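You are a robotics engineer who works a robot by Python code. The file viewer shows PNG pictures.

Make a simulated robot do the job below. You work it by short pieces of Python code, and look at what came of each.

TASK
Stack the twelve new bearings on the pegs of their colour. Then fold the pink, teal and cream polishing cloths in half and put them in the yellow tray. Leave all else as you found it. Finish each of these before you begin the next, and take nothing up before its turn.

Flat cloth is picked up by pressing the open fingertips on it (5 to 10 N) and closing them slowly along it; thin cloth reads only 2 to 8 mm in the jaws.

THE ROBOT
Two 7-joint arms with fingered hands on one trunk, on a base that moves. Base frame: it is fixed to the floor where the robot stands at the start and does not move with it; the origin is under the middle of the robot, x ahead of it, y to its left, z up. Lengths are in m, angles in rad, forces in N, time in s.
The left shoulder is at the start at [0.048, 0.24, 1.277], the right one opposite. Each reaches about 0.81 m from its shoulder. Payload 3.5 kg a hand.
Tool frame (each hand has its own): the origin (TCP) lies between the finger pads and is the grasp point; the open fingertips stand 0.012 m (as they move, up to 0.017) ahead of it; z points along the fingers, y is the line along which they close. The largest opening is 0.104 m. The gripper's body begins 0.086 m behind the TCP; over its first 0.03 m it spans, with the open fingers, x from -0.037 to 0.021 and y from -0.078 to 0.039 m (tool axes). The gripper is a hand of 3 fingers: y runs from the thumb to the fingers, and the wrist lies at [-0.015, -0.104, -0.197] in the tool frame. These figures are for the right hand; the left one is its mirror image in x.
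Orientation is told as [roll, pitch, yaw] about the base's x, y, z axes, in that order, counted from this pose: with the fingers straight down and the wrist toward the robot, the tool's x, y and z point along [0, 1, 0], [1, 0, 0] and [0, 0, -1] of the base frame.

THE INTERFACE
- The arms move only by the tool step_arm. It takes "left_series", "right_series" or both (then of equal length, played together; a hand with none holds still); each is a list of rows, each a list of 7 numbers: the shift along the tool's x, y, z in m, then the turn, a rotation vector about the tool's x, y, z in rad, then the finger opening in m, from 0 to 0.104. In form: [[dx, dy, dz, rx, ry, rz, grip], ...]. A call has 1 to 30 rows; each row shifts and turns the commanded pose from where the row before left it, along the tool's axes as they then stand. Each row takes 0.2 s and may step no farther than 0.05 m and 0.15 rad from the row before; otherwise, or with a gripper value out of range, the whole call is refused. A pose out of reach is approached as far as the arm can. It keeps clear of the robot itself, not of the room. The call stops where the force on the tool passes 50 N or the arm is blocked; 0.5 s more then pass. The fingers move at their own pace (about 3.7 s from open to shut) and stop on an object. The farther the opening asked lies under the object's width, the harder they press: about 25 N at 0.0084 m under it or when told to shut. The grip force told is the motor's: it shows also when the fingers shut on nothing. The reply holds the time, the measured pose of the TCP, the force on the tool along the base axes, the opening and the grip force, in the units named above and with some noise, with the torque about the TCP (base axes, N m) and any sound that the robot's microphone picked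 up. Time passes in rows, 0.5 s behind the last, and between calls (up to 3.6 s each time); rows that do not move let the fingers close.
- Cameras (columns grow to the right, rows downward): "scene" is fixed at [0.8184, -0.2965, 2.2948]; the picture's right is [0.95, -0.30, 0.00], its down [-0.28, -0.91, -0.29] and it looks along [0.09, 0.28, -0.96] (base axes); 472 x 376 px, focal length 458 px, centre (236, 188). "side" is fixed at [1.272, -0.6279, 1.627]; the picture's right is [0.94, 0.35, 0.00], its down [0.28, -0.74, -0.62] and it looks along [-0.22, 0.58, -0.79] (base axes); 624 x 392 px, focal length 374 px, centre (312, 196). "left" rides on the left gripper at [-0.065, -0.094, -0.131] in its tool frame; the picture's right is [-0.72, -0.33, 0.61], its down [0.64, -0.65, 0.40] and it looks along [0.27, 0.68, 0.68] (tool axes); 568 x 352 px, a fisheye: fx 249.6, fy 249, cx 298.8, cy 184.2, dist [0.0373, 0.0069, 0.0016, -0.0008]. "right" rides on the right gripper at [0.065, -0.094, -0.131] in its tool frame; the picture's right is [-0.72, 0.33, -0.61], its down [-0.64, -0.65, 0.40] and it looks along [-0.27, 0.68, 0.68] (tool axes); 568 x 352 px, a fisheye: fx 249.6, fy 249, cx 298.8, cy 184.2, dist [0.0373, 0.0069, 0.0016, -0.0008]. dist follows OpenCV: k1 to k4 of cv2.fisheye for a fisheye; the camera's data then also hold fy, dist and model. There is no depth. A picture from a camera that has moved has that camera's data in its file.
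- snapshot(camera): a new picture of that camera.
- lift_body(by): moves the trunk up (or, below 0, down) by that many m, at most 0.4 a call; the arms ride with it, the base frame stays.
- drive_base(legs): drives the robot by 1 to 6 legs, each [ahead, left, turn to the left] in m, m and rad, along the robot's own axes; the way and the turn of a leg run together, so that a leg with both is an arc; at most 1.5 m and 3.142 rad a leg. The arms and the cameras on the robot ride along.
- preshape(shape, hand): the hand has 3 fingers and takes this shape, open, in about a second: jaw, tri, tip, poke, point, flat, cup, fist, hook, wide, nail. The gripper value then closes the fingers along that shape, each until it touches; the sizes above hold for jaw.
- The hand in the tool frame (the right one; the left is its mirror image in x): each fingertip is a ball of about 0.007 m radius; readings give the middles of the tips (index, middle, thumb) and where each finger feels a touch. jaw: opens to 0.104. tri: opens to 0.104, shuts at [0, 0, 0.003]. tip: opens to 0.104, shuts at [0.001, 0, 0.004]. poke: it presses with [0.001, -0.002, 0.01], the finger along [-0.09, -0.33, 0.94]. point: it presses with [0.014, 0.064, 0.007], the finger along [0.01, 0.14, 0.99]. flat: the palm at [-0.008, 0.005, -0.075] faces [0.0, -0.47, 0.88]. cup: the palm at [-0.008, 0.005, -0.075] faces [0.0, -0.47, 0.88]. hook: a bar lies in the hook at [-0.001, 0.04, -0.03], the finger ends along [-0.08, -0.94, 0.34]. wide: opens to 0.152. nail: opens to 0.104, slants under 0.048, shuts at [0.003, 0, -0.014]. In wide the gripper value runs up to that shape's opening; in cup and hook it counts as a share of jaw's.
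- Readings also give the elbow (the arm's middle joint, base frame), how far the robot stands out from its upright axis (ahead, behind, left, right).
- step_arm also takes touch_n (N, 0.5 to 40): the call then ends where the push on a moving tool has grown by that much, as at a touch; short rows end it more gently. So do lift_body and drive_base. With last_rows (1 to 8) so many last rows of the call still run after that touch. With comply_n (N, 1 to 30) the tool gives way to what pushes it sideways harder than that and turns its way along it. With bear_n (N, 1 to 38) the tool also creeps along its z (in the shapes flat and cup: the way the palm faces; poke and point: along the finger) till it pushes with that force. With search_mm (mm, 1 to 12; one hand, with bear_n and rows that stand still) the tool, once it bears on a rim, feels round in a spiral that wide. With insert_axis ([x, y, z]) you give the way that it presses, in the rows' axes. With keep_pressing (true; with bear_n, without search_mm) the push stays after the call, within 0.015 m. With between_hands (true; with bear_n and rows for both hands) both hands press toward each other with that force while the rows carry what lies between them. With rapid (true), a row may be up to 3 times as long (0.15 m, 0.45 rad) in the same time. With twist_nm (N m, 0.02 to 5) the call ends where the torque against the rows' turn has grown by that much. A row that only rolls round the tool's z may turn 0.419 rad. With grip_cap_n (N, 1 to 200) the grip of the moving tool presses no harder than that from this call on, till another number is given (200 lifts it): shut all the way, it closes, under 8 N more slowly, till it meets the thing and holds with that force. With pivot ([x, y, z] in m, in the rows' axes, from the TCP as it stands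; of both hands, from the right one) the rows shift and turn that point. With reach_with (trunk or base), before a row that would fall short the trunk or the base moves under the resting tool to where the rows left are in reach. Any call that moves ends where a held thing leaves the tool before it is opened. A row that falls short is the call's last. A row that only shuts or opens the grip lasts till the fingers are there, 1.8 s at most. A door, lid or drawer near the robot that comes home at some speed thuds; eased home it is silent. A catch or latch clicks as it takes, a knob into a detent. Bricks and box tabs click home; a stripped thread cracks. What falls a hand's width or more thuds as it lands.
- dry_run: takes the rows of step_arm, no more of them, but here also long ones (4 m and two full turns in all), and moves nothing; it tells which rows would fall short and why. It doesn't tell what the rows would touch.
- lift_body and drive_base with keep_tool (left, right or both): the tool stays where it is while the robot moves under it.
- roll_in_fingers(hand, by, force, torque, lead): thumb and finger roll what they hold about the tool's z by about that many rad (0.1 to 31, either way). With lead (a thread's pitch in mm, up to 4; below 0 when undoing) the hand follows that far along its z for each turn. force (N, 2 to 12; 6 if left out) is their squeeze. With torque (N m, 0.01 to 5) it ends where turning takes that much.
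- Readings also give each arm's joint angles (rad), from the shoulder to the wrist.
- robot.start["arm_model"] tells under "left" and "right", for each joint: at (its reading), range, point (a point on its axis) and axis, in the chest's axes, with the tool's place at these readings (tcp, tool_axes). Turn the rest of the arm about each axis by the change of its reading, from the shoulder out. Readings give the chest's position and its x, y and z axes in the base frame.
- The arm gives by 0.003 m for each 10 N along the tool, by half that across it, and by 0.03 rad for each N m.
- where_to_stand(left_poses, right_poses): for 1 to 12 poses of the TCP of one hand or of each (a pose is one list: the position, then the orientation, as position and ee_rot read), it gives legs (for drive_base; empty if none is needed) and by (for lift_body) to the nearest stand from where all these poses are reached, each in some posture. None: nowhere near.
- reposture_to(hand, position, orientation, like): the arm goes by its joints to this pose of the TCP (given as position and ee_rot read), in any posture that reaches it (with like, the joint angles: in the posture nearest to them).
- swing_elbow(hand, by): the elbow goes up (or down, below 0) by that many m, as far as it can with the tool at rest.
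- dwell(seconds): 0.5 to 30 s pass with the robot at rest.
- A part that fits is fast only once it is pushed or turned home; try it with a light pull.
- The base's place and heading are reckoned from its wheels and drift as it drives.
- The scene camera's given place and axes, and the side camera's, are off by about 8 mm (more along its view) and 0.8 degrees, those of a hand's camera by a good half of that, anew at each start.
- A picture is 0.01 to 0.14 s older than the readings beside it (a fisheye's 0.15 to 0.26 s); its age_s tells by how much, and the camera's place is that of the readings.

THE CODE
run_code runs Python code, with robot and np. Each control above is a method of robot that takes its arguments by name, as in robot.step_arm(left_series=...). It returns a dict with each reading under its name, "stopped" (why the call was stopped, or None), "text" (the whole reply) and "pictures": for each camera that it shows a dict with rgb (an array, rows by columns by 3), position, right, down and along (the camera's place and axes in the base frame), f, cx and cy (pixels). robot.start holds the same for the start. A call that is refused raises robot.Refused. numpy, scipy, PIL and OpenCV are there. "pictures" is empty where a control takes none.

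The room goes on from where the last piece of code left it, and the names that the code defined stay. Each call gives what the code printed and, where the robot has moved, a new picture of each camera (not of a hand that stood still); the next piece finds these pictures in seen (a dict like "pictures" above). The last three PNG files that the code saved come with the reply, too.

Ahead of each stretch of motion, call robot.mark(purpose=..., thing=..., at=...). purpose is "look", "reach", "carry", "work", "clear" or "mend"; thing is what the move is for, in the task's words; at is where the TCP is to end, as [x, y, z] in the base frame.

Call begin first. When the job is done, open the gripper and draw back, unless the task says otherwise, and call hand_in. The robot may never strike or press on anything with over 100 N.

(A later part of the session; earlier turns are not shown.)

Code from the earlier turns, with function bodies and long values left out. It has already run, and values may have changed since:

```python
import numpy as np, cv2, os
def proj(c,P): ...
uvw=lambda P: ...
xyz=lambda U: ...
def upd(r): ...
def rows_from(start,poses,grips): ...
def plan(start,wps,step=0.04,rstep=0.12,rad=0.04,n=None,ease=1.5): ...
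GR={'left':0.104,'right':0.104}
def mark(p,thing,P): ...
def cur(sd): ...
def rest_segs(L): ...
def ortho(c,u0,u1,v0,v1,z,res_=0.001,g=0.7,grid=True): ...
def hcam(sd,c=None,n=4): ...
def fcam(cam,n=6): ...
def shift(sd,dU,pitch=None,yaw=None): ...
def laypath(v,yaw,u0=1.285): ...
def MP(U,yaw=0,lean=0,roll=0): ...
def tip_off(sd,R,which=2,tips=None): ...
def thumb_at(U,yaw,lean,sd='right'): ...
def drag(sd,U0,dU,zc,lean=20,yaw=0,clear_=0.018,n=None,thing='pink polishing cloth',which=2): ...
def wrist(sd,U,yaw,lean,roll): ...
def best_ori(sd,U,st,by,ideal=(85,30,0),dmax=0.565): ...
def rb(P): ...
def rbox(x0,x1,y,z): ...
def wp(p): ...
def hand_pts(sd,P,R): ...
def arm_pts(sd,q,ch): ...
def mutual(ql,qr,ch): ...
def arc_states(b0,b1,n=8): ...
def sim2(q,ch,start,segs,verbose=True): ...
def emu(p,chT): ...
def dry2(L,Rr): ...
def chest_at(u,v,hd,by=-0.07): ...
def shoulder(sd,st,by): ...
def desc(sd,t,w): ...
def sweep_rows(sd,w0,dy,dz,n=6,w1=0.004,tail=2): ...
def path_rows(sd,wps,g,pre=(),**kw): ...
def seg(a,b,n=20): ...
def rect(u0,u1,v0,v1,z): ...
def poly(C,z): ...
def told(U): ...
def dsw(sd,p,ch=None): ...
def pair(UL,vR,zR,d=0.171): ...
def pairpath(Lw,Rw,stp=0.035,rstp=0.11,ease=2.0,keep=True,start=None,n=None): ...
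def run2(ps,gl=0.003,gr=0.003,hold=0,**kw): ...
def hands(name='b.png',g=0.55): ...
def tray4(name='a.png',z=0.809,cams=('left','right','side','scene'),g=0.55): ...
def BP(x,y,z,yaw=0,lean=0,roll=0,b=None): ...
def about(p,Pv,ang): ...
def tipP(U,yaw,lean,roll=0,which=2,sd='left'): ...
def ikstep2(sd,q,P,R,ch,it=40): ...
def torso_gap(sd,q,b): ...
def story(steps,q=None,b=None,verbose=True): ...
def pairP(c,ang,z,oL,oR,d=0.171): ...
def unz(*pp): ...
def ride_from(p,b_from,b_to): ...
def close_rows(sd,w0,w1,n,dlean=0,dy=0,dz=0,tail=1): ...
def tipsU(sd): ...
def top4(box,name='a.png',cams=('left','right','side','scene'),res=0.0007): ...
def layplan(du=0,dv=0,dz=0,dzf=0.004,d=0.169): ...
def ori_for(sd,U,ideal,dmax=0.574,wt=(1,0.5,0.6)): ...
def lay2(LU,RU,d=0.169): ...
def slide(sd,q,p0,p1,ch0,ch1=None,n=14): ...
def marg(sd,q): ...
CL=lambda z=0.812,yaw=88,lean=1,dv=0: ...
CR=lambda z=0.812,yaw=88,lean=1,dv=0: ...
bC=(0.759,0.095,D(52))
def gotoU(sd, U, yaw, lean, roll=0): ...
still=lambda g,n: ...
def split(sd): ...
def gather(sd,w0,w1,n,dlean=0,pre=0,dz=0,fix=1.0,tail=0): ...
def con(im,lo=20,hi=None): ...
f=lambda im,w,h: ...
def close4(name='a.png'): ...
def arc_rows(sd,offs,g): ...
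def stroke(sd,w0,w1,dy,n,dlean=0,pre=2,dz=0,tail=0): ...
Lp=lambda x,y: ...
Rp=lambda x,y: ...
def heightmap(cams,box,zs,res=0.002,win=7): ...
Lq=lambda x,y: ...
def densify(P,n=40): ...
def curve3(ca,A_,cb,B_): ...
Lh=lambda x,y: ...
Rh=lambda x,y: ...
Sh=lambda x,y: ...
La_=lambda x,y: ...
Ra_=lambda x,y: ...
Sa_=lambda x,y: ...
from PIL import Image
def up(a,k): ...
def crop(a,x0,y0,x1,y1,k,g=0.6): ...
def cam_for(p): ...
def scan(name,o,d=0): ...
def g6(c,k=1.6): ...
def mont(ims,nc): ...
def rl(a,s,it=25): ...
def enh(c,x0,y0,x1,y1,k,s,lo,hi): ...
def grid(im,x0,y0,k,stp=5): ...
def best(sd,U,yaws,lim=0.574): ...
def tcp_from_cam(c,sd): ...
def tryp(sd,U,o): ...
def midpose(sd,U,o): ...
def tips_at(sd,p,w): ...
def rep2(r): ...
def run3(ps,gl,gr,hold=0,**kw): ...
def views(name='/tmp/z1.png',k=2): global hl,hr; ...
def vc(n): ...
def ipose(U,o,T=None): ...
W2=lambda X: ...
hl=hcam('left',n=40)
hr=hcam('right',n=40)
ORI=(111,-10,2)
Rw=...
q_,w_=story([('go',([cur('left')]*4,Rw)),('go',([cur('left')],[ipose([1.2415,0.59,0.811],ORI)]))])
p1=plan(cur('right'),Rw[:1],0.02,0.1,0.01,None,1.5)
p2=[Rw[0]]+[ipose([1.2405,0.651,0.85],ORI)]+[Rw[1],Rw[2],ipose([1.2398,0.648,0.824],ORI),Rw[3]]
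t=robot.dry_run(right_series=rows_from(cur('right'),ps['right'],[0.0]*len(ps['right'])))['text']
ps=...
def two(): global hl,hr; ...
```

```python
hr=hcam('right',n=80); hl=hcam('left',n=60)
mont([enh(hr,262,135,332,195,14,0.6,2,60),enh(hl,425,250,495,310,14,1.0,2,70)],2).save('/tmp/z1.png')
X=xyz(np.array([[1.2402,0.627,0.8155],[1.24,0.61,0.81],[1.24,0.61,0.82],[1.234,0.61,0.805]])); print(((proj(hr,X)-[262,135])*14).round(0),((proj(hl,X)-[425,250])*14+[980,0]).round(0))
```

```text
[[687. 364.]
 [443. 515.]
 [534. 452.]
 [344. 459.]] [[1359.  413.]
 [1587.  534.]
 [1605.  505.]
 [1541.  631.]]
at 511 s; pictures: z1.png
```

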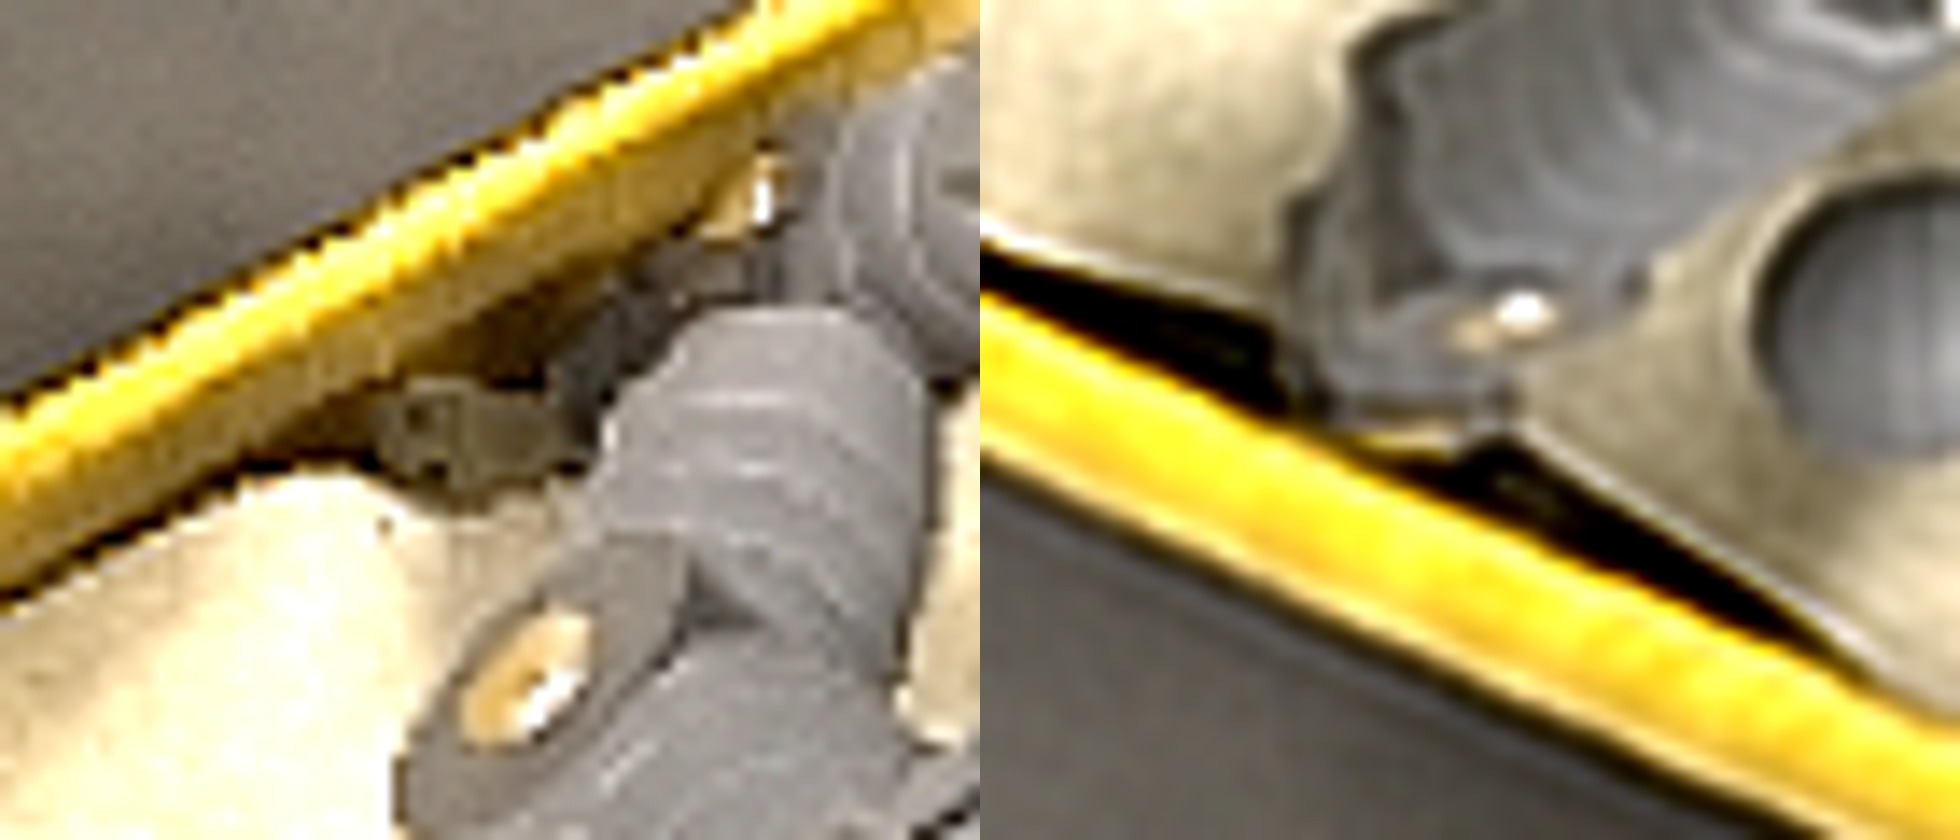

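```python
ps={'right':[ipose(U,ORI) for U in([1.2404,0.624,0.814],[1.2406,0.621,0.8120],[1.2408,0.618,0.8110],[1.2408,0.614,0.8108],[1.2408,0.610,0.8108],[1.2408,0.607,0.8108])]}
mark('mend','cream polishing cloth',ps['right'][-1][0])
r=run3(ps,0,0.0,hold=2); print([l for l in r['text'].split('\n') if 'right_f' in l or 'feel' in l or 'mean' in l])
two()
```

```text
t 512.7 None
  left [1.1952 0.7197 0.9251] F [0.8, 0.2, 0.4] w 0.0669 gf 0.0 elb [0.82 0.6  1.14] tips [[1.231, 0.753, 0.923], [1.218, 0.761, 0.92], [1.184, 0.682, 0.921]]
  right [1.2666 0.5543 0.8224] F [0.3, 0.6, 4.7] w 0.0961 gf 0.0 elb [1.17 0.25 1.02] tips [[1.241, 0.606, 0.813], [1.286, 0.56, 0.879], [1.248, 0.581, 0.844]]
   {'cab': 0.093, 'fan': 0.048, 'wall': 0.169, 'tab': 0.157} []
['left_mean force: [0.38, 0.0, 0.12]', 'right_force: [0.3, 0.6, 4.7]', 'right_mean force: [0.08, 1.19, 4.24]', 'right_fingertips: [[0.014, 0.0611, -0.0004], [-0.0098, -0.0072, -0.0567], [0.017, 0.031, -0.0269]]']
at 513 s; pictures: scene, right, side, z1.png, z2.png
```

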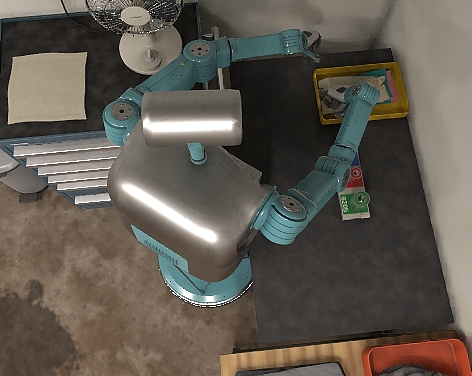

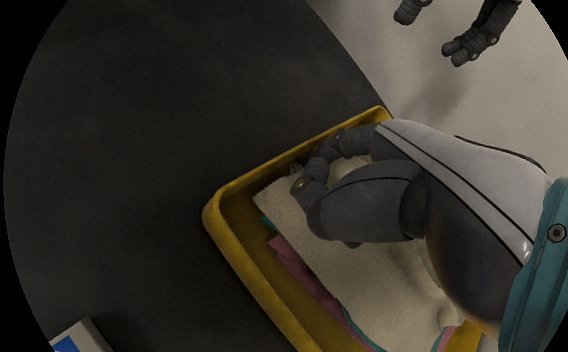

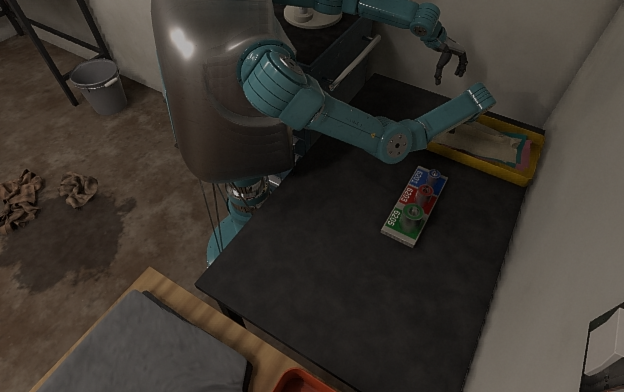

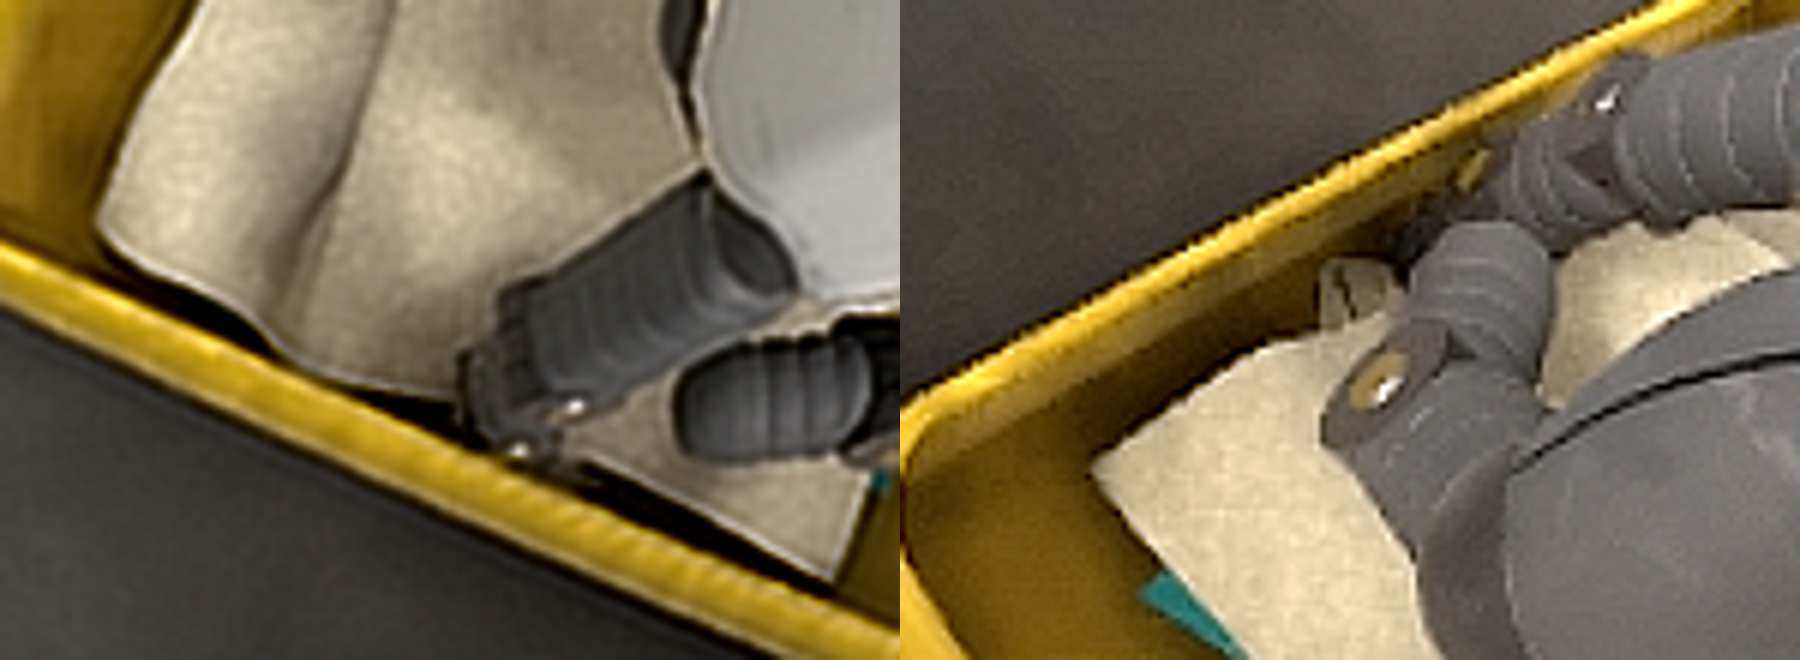

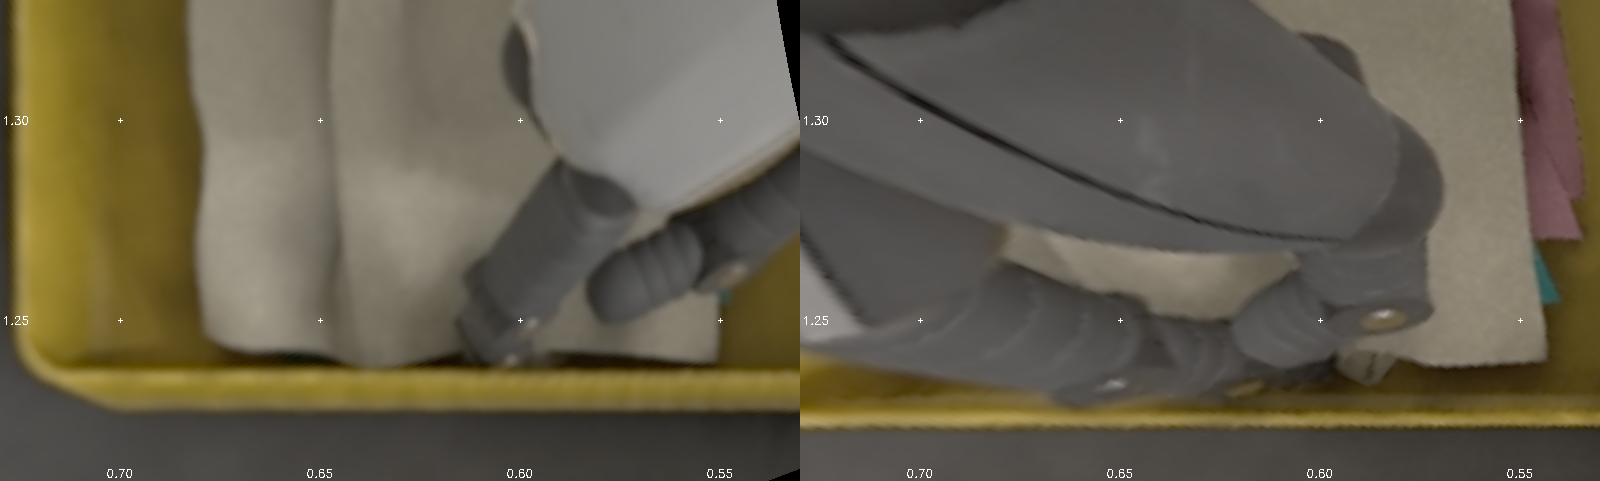

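```python
U0=np.array([1.2408,0.607,0.8108]); U1=np.array([1.2495,0.629,0.8110])
ps={'right':[ipose(U0+(U1-U0)*t,ORI) for t in(0.1,0.28,0.5,0.72,0.9,1.0)]}
mark('mend','cream polishing cloth',ps['right'][-1][0])
r=run3(ps,0,0.0); two()
Image.fromarray(ortho(fcam('scene',12),1.20,1.56,0.49,0.74,0.815,res_=0.0005,g=0.9)).save('/tmp/z3.png')
```

```text
t 514.5 None
  left [1.1949 0.7195 0.9254] F [0.1, -0.1, -0.2] w 0.0669 gf 0.1 elb [0.82 0.6  1.14] tips [[1.231, 0.752, 0.923], [1.217, 0.76, 0.921], [1.183, 0.682, 0.921]]
  right [1.2749 0.5745 0.8217] F [-1.0, -0.3, 6.0] w 0.0961 gf 0.0 elb [1.17 0.28 1.05] tips [[1.249, 0.628, 0.813], [1.295, 0.58, 0.878], [1.257, 0.601, 0.844]]
   {'cab': 0.093, 'fan': 0.048, 'wall': 0.169, 'tab': 0.157} []
at 514 s; pictures: scene, right, side, z1.png, z2.png, z3.png
```

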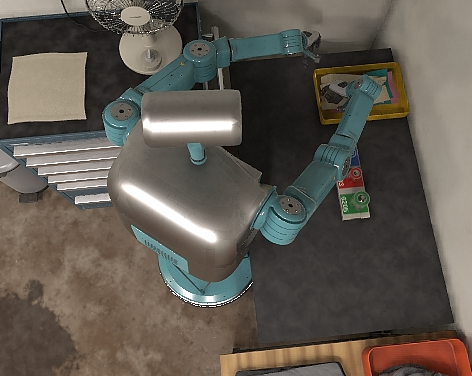

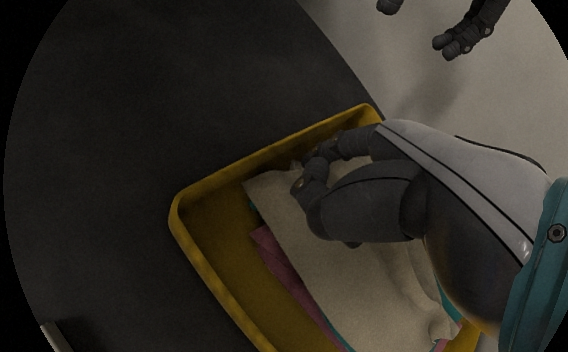

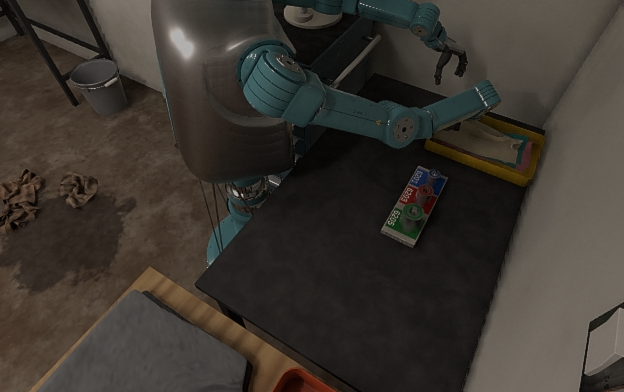

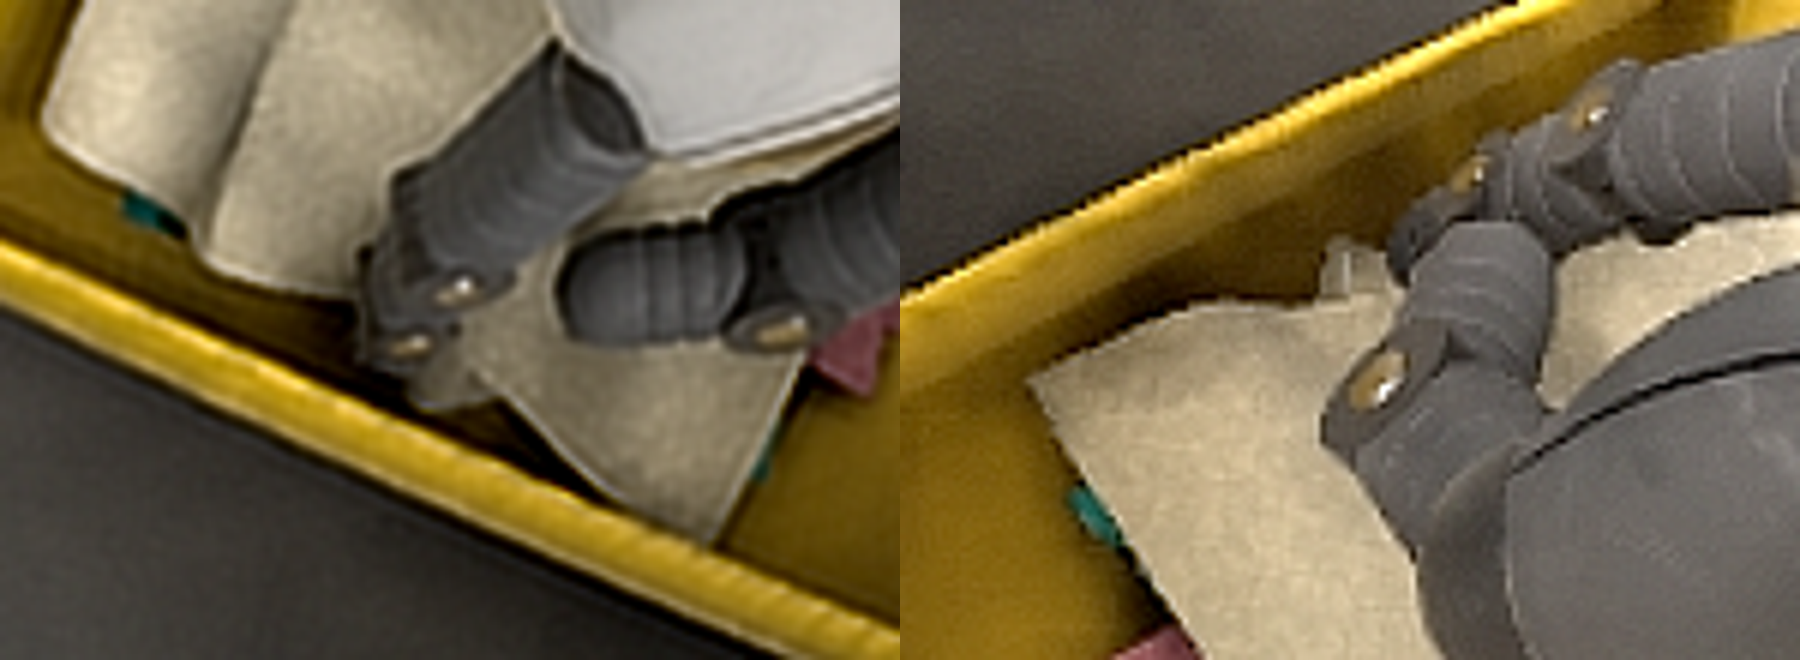

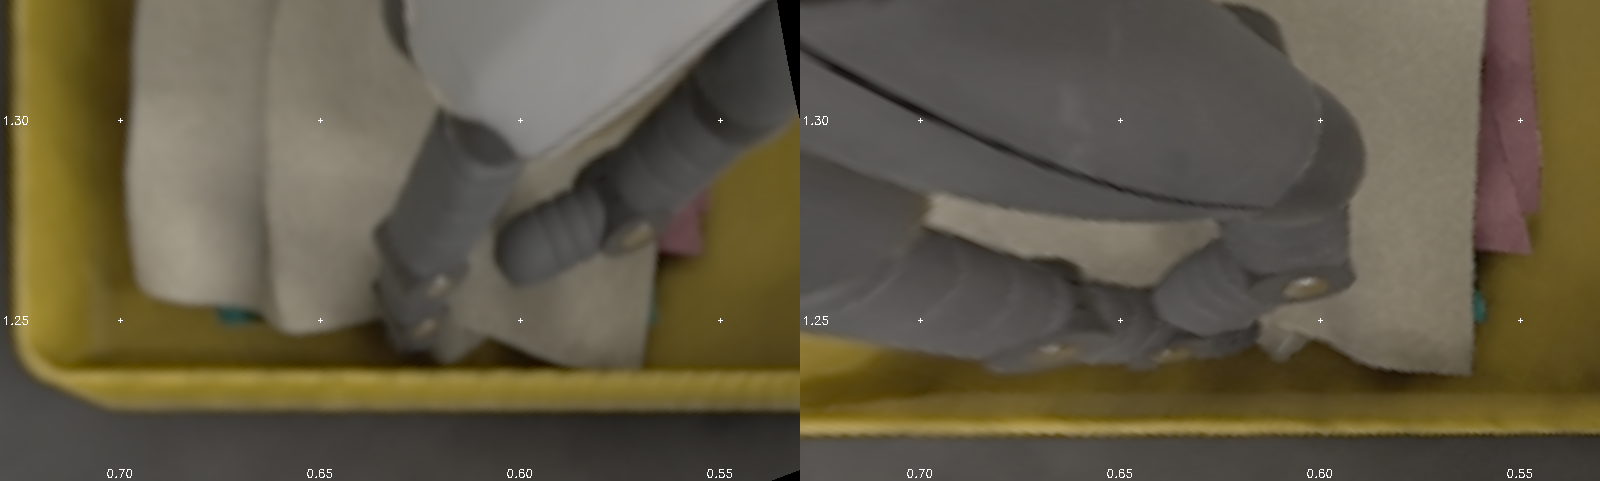

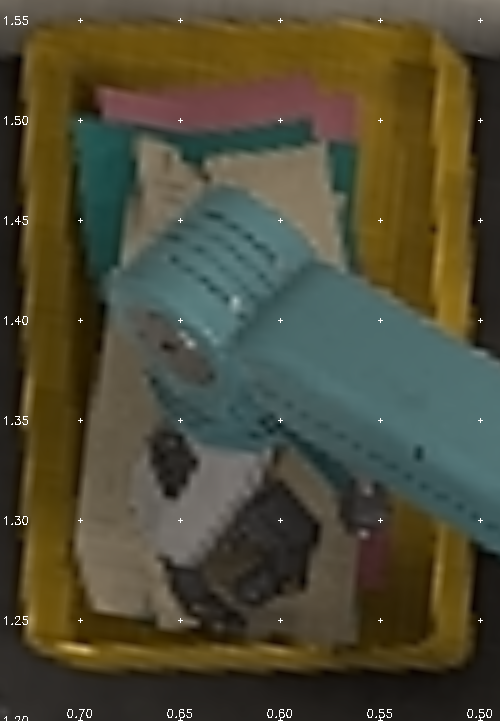

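```python
OS=(105,2,0)
Rw=[ipose([1.2485,0.629,0.832],ORI),MP([1.256,0.585,0.872],*OS)]
ps={'right':plan(cur('right'),Rw,0.014,0.08,0.01,None,1.5)}
mark('mend','cream polishing cloth',Rw[-1][0])
r=run3(ps,0,0.0)
r=upd(robot.preshape(shape='tip',hand='right')); GR['right']=r['right_grip_width']; print(r['right_grip_width'],r['right_fingertips']); rep2(r)
hl=hcam('left',n=40); hr=hcam('right',n=40); print(uvw(hr['position']).round(3))
mont([Image.fromarray(ortho(c_,1.21,1.33,0.53,0.73,0.815,res_=0.00025,g=0.55)) for c_ in(hl,hr)],2).save('/tmp/z2.png')
mont([g6(hl,2),g6(hr,2)],1).save('/tmp/z1.png')
```

```text
t 516.2 None
  left [1.1953 0.72   0.9249] F [0.6, 0.1, -0.1] w 0.0669 gf 0.0 elb [0.82 0.6  1.14] tips [[1.231, 0.753, 0.923], [1.218, 0.761, 0.92], [1.184, 0.683, 0.921]]
  right [1.2472 0.5848 0.8681] F [0.7, 0.1, 0.8] w 0.0961 gf 0.1 elb [1.17 0.23 1.01] tips [[1.228, 0.641, 0.869], [1.269, 0.579, 0.925], [1.232, 0.609, 0.896]]
   {'cab': 0.093, 'fan': 0.048, 'wall': 0.169, 'tab': 0.157} []
0.0942 [[0.0007, 0.0587, 0.0016], [-0.009, -0.0038, -0.0479], [0.0012, -0.0538, 0.0032]]
t 517.1 None
  left [1.1952 0.7199 0.9251] F [0.3, -0.1, -0.5] w 0.0669 gf 0.2 elb [0.82 0.6  1.14] tips [[1.231, 0.753, 0.923], [1.218, 0.761, 0.92], [1.184, 0.682, 0.921]]
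  right [1.2473 0.5848 0.8682] F [1.0, -0.1, 0.7] w 0.0942 gf 0.0 elb [1.17 0.23 1.01] tips [[1.241, 0.641, 0.869], [1.267, 0.582, 0.916], [1.27, 0.533, 0.863]]
   {'cab': 0.093, 'fan': 0.048, 'wall': 0.169, 'tab': 0.157} []
[1.22  0.477 0.993]
at 517 s; pictures: scene, right, side, z2.png, z1.png
```

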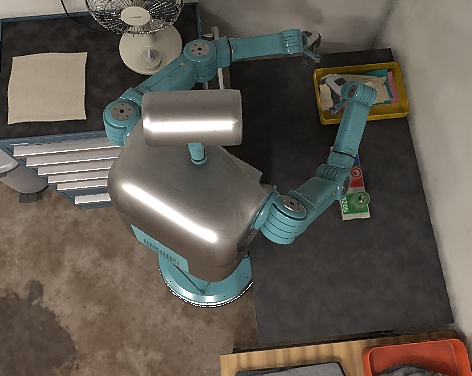

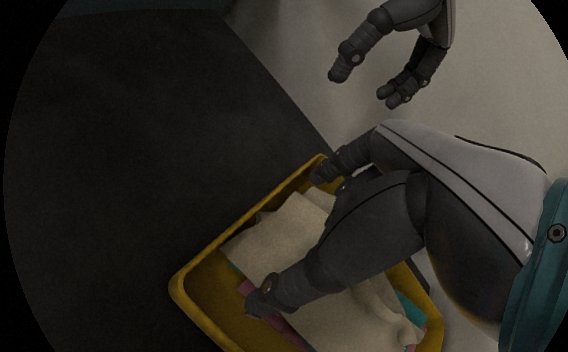

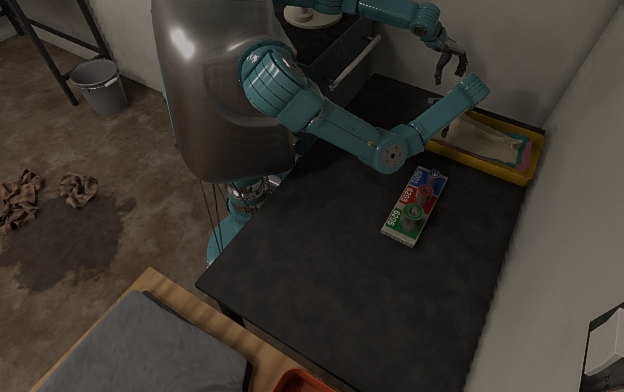

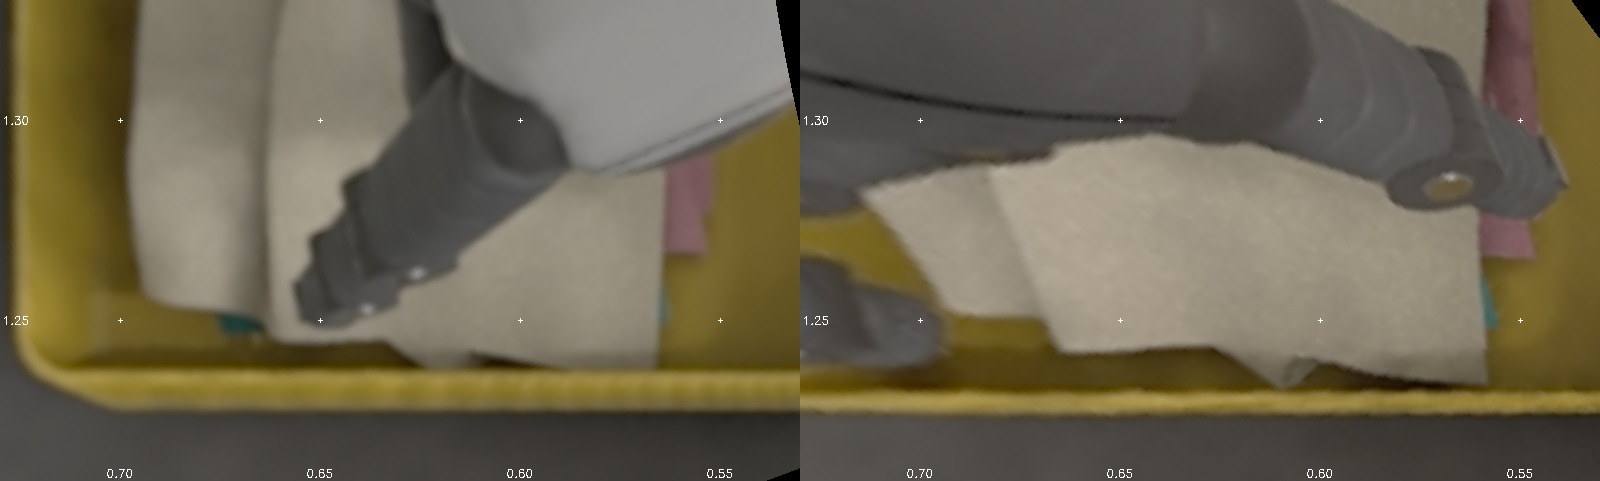

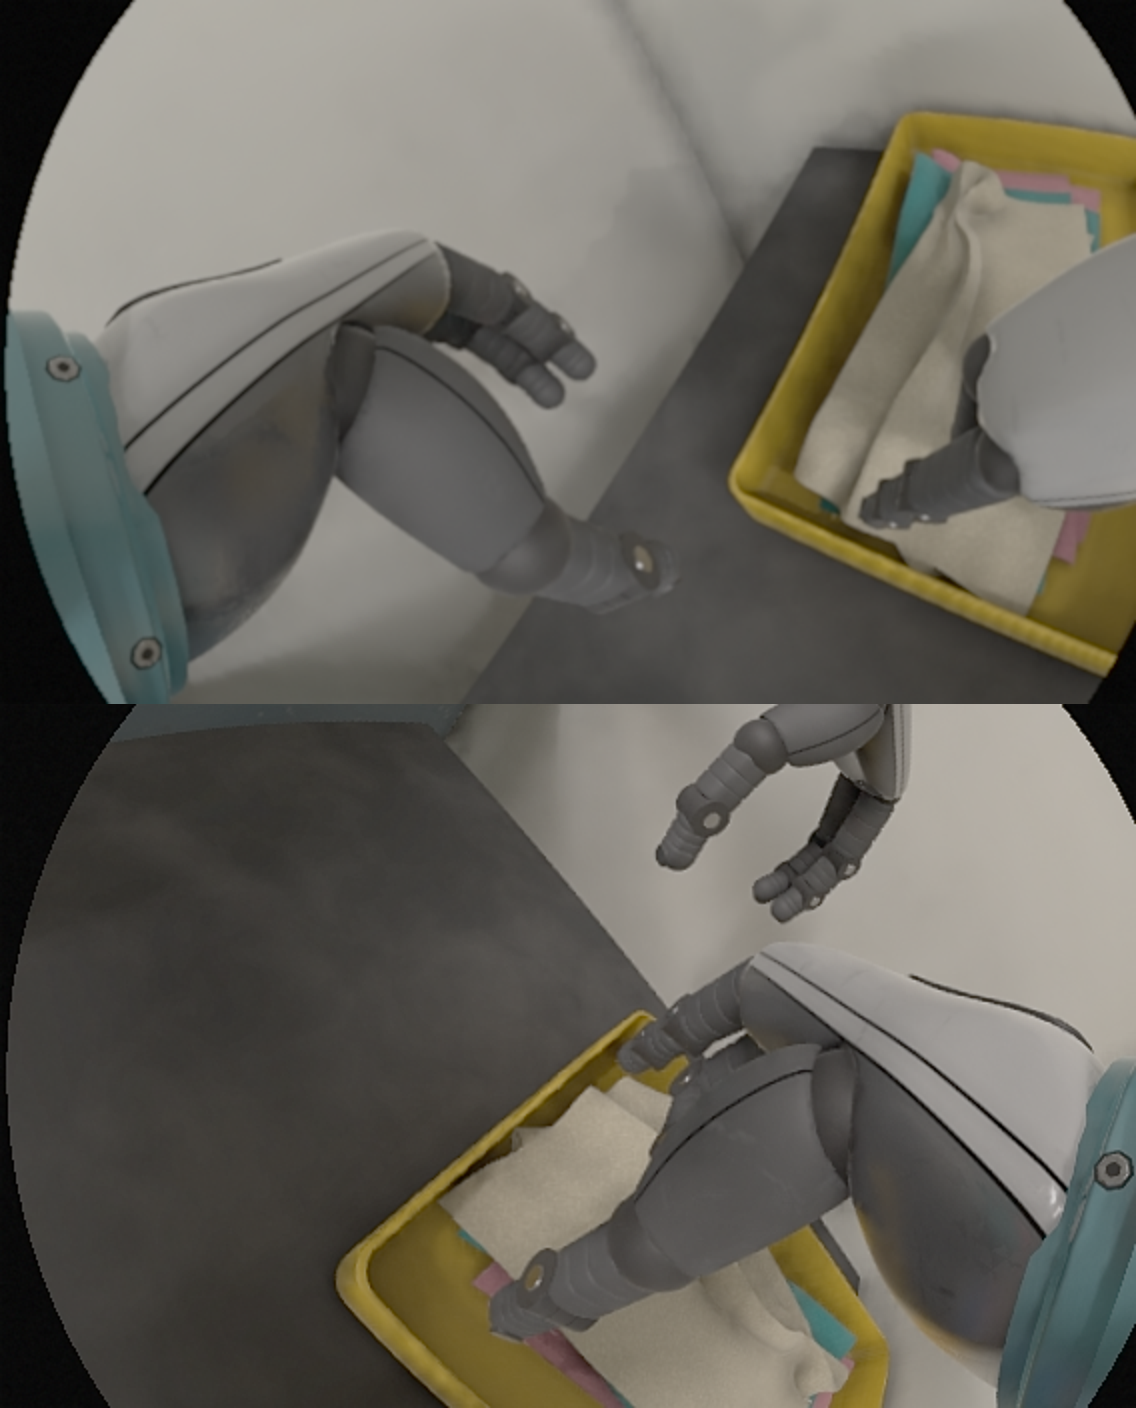

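```python
hl=hcam('left',n=80); hr=hcam('right',n=80)
mont([grid(enh(hr,215,190,305,280,11,0.6,3,110),215,190,11),grid(enh(hl,430,235,520,325,11,1.0,3,110),430,235,11)],2).save('/tmp/z1.png')
mont([Image.fromarray(ortho(c_,1.21,1.55,0.50,0.73,0.82,res_=0.0004,g=0.55)) for c_ in(hl,fcam('scene',16),fcam('side',16))],3).save('/tmp/z2.png')
```

```text
at 517 s; pictures: z1.png, z2.png
```

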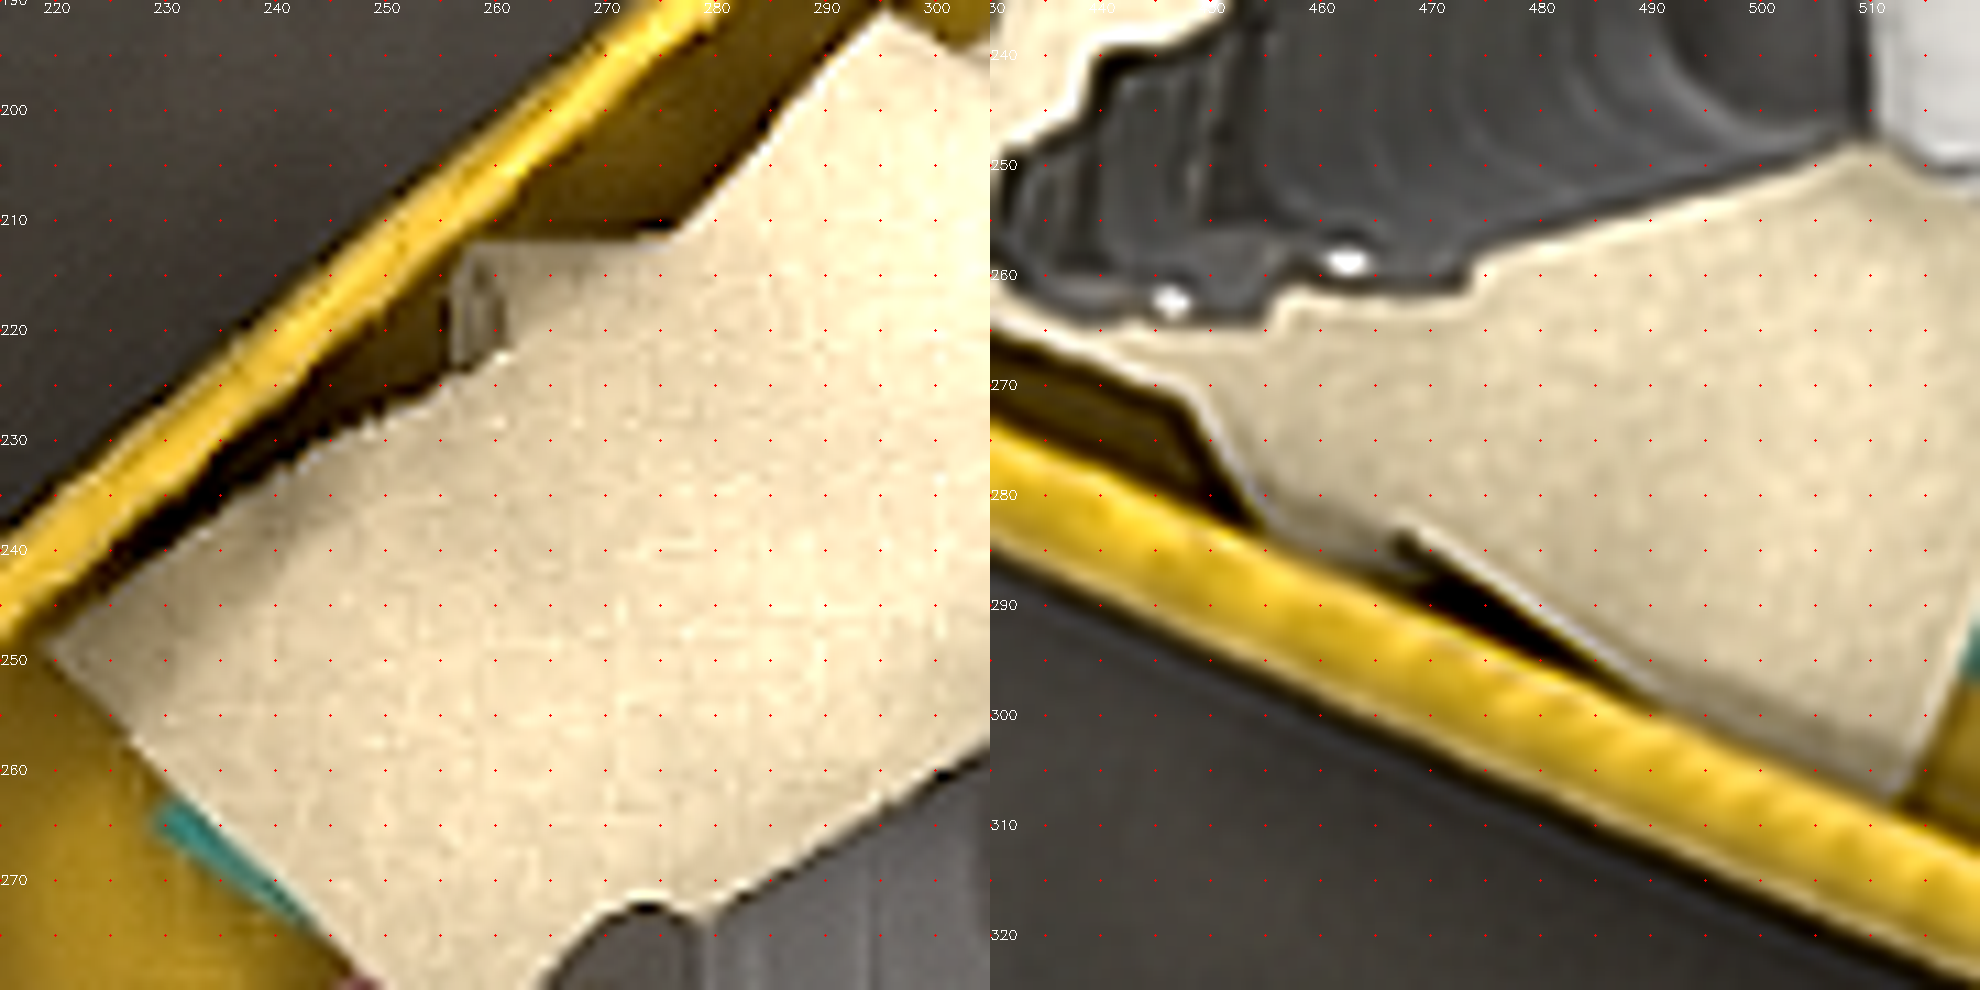

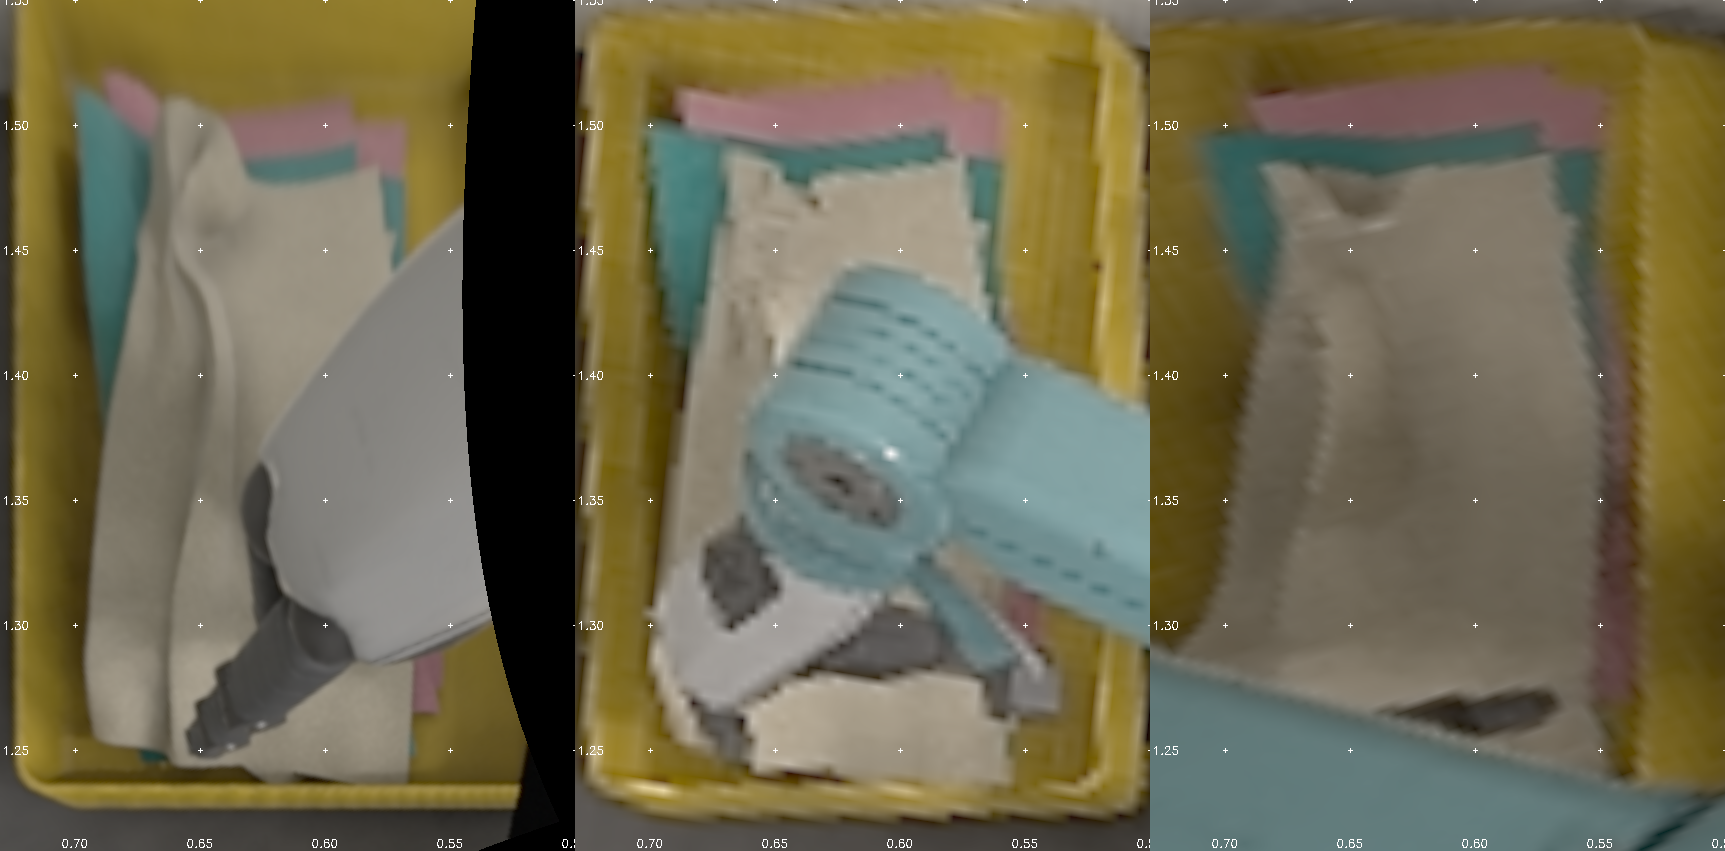

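```python
OF=(80,0,-3)
Lpark=MP([1.19,0.62,1.20],55,8,-8)
Rdrag=midpose('right',[1.285,0.607,0.820],OF); Rdrag2=midpose('right',[1.286,0.585,0.817],OF); RF=midpose('right',[1.277,0.668,0.812],OF)
print([round(float(dsw('right',p)),3) for p in(Rdrag,RF)],tips_at('right',RF,0.026).tolist())
L0_=[Lpark]
q,w=story([('go',([Lpark],[Rdrag])),('go',([Lpark]*2,[Rdrag2,RF])),('go',([Lpark]*3,[MP([1.265,0.66,0.865],80,4,0),MP([1.15,0.665,0.87],84,4,4),MP([1.05,0.665,0.855],88,4,4)])),('ride',bC),('go',([MP([1.19,0.527,1.20],55,8,-8)],[MP([0.995,0.57,0.825],88,2,2)])),('go',([MP([1.12,0.50,1.12],62,6,-5),MP([1.03,0.49,0.90],80,0,0)],[MP([1.15,0.55,0.90],88,2,0),MP([1.25,0.55,0.90],88,2,0)]))])
```

```text
[0.525, 0.573] [[1.273, 0.689, 0.811], [1.29, 0.686, 0.812], [1.272, 0.649, 0.812]]
go cab/fan/wall/mutual/torso [0.099 0.016 0.169 0.077 0.102] err 0.0002 
   L [1.18 0.62 1.2 ] elb [0.82 0.6  1.28] [ 1.91 -0.03 -1.27  1.17  0.95 -1.54  1.22] 
   R [1.27 0.61 0.82] elb [1.15 0.25 1.  ] [ 0.85  0.14 -0.39  1.1   0.46 -1.1  -0.24]
go cab/fan/wall/mutual/torso [0.184 0.039 0.215 0.163 0.1  ] err 0.0002 
   L [1.18 0.62 1.2 ] elb [0.82 0.6  1.28] [ 1.91 -0.03 -1.27  1.17  0.95 -1.54  1.22] 
   R [1.27 0.67 0.82] elb [1.13 0.32 1.06] [ 1.09 -0.03 -0.41  0.58  0.45 -0.88 -0.31]
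go cab/fan/wall/mutual/torso [0.184 0.039 0.217 0.117 0.019] err 0.0001 
   L [1.18 0.62 1.2 ] elb [0.82 0.6  1.28] [ 1.91 -0.03 -1.27  1.17  0.95 -1.54  1.22] 
   R [1.04 0.66 0.86] elb [1.05 0.28 0.97] [ 0.71 -0.14 -0.58  1.37  0.27 -1.21  0.04]
ride cab/fan/wall/mutual/torso [0.188 0.049 0.229 0.16  0.019] err 0.0000 
   L [1.18 0.52 1.2 ] elb [0.82 0.5  1.28] [ 1.91 -0.03 -1.27  1.17  0.95 -1.54  1.22] 
   R [1.04 0.57 0.86] elb [1.06 0.18 0.97] [ 0.71 -0.14 -0.58  1.37  0.27 -1.21  0.04]
go cab/fan/wall/mutual/torso [ 0.215  0.133  0.314  0.166 -0.009] err 0.0001 
   L [1.18 0.53 1.2 ] elb [0.82 0.5  1.28] [ 1.91 -0.02 -1.27  1.17  0.95 -1.53  1.21] 
   R [0.99 0.57 0.83] elb [1.02 0.18 0.97] [ 0.66 -0.24 -0.68  1.3   0.12 -1.17  0.13]
go cab/fan/wall/mutual/torso [ 0.073  0.084  0.238  0.023 -0.005] err 0.0002 
   L [1.02 0.49 0.9 ] elb [0.76 0.54 1.12] [ 1.41  0.22 -1.62  1.8   0.69 -1.83  2.02] 
   R [1.24 0.55 0.9 ] elb [1.15 0.19 1.03] [ 0.99  0.07 -0.37  1.09  0.55 -1.25 -0.32]
at 517 s; pictures: none, as the robot has not moved
```

```python
out=[]
for U in([1.26,0.68,1.18],[1.28,0.64,1.2],[1.25,0.72,1.15],[1.30,0.62,1.18],[1.23,0.70,1.2]):
    for o in((50,5,-10),(45,0,-5),(55,10,-15)):
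        Lp_=MP(U,*o); Lm=MP([1.235,0.725,1.04],55,2,-8)
        import io,contextlib
        s=io.StringIO()
        with contextlib.redirect_stdout(s):
            story([('go',([Lm,Lp_],[midpose('right',[1.275,0.60,0.85],(90,0,-2)),Rdrag])),('go',([Lp_]*2,[Rdrag2,RF])),('go',([Lp_]*3,[MP([1.265,0.66,0.865],80,4,0),MP([1.15,0.665,0.87],84,4,4),MP([1.07,0.665,0.86],88,4,8)]))])
        print(U,o,'dsw %.3f'%dsw('left',Lp_),[l.split('torso')[1] for l in s.getvalue().split('\n') if 'torso' in l])
```

```text
[1.26, 0.68, 1.18] (50, 5, -10) dsw 0.595 [' [0.101 0.047 0.165 0.077 0.08 ] err 0.0400 ', ' [0.184 0.125 0.203 0.161 0.08 ] err 0.0363 ', ' [0.184 0.139 0.201 0.144 0.032] err 0.0166 ']
[1.26, 0.68, 1.18] (45, 0, -5) dsw 0.619 [' [0.101 0.046 0.165 0.077 0.083] err 0.0468 ', ' [0.184 0.121 0.205 0.155 0.082] err 0.0466 ', ' [0.184 0.121 0.206 0.134 0.032] err 0.0462 ']
[1.26, 0.68, 1.18] (55, 10, -15) dsw 0.572 [' [0.101 0.047 0.165 0.077 0.082] err 0.0060 ', ' [0.184 0.093 0.212 0.158 0.099] err 0.0002 ', ' [0.184 0.093 0.212 0.139 0.032] err 0.0001 ']
[1.28, 0.64, 1.2] (50, 5, -10) dsw 0.605 [' [0.101 0.046 0.165 0.077 0.075] err 0.0827 ', ' [0.184 0.135 0.208 0.177 0.07 ] err 0.0942 ', ' [0.184 0.137 0.206 0.157 0.032] err 0.0994 ']
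[1.28, 0.64, 1.2] (45, 0, -5) dsw 0.629 [' [0.101 0.046 0.165 0.077 0.078] err 0.0874 ', ' [0.184 0.127 0.213 0.169 0.076] err 0.0869 ', ' [0.184 0.127 0.213 0.143 0.032] err 0.0860 ']
[1.28, 0.64, 1.2] (55, 10, -15) dsw 0.582 [' [0.101 0.046 0.165 0.077 0.068] err 0.0488 ', ' [0.184 0.149 0.215 0.166 0.067] err 0.0177 ', ' [0.184 0.15  0.217 0.141 0.032] err 0.0170 ']
[1.25, 0.72, 1.15] (50, 5, -10) dsw 0.596 [' [0.101 0.047 0.165 0.076 0.089] err 0.0142 ', ' [0.184 0.109 0.179 0.152 0.091] err 0.0141 ', ' [0.184 0.122 0.178 0.143 0.032] err 0.0133 ']
[1.25, 0.72, 1.15] (45, 0, -5) dsw 0.620 [' [0.101 0.046 0.165 0.076 0.091] err 0.0357 ', ' [0.184 0.109 0.189 0.142 0.091] err 0.0357 ', ' [0.184 0.108 0.189 0.129 0.032] err 0.0357 ']
[1.25, 0.72, 1.15] (55, 10, -15) dsw 0.573 [' [0.101 0.047 0.166 0.076 0.067] err 0.1042 ', ' [0.184 0.147 0.184 0.19  0.067] err 0.0880 ', ' [0.184 0.146 0.182 0.17  0.032] err 0.0674 ']
[1.3, 0.62, 1.18] (50, 5, -10) dsw 0.612 [' [0.101 0.045 0.165 0.077 0.077] err 0.1201 ', ' [0.184 0.139 0.202 0.165 0.07 ] err 0.1402 ', ' [0.184 0.134 0.206 0.141 0.032] err 0.1244 ']
[1.3, 0.62, 1.18] (45, 0, -5) dsw 0.635 [' [0.101 0.045 0.165 0.077 0.079] err 0.1366 ', ' [0.184 0.126 0.204 0.158 0.079] err 0.1248 ', ' [0.184 0.126 0.204 0.137 0.032] err 0.1250 ']
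[1.3, 0.62, 1.18] (55, 10, -15) dsw 0.589 [' [0.101 0.046 0.166 0.077 0.07 ] err 0.1119 ', ' [0.184 0.148 0.191 0.177 0.07 ] err 0.0754 ', ' [0.184 0.148 0.191 0.159 0.032] err 0.0749 ']
[1.23, 0.7, 1.2] (50, 5, -10) dsw 0.583 [' [0.101 0.048 0.165 0.077 0.076] err 0.0023 ', ' [0.184 0.13  0.194 0.187 0.076] err 0.0005 ', ' [0.184 0.13  0.194 0.165 0.032] err 0.0005 ']
[1.23, 0.7, 1.2] (45, 0, -5) dsw 0.607 [' [0.101 0.047 0.164 0.077 0.07 ] err 0.0234 ', ' [0.184 0.14  0.204 0.176 0.07 ] err 0.0233 ', ' [0.184 0.143 0.204 0.151 0.032] err 0.0234 ']
[1.23, 0.7, 1.2] (55, 10, -15) dsw 0.559 [' [0.102 0.048 0.165 0.076 0.089] err 0.0014 ', ' [0.184 0.052 0.192 0.188 0.101] err 0.0002 ', ' [0.184 0.052 0.192 0.165 0.032] err 0.0001 ']
at 517 s; pictures: none, as the robot has not moved
```

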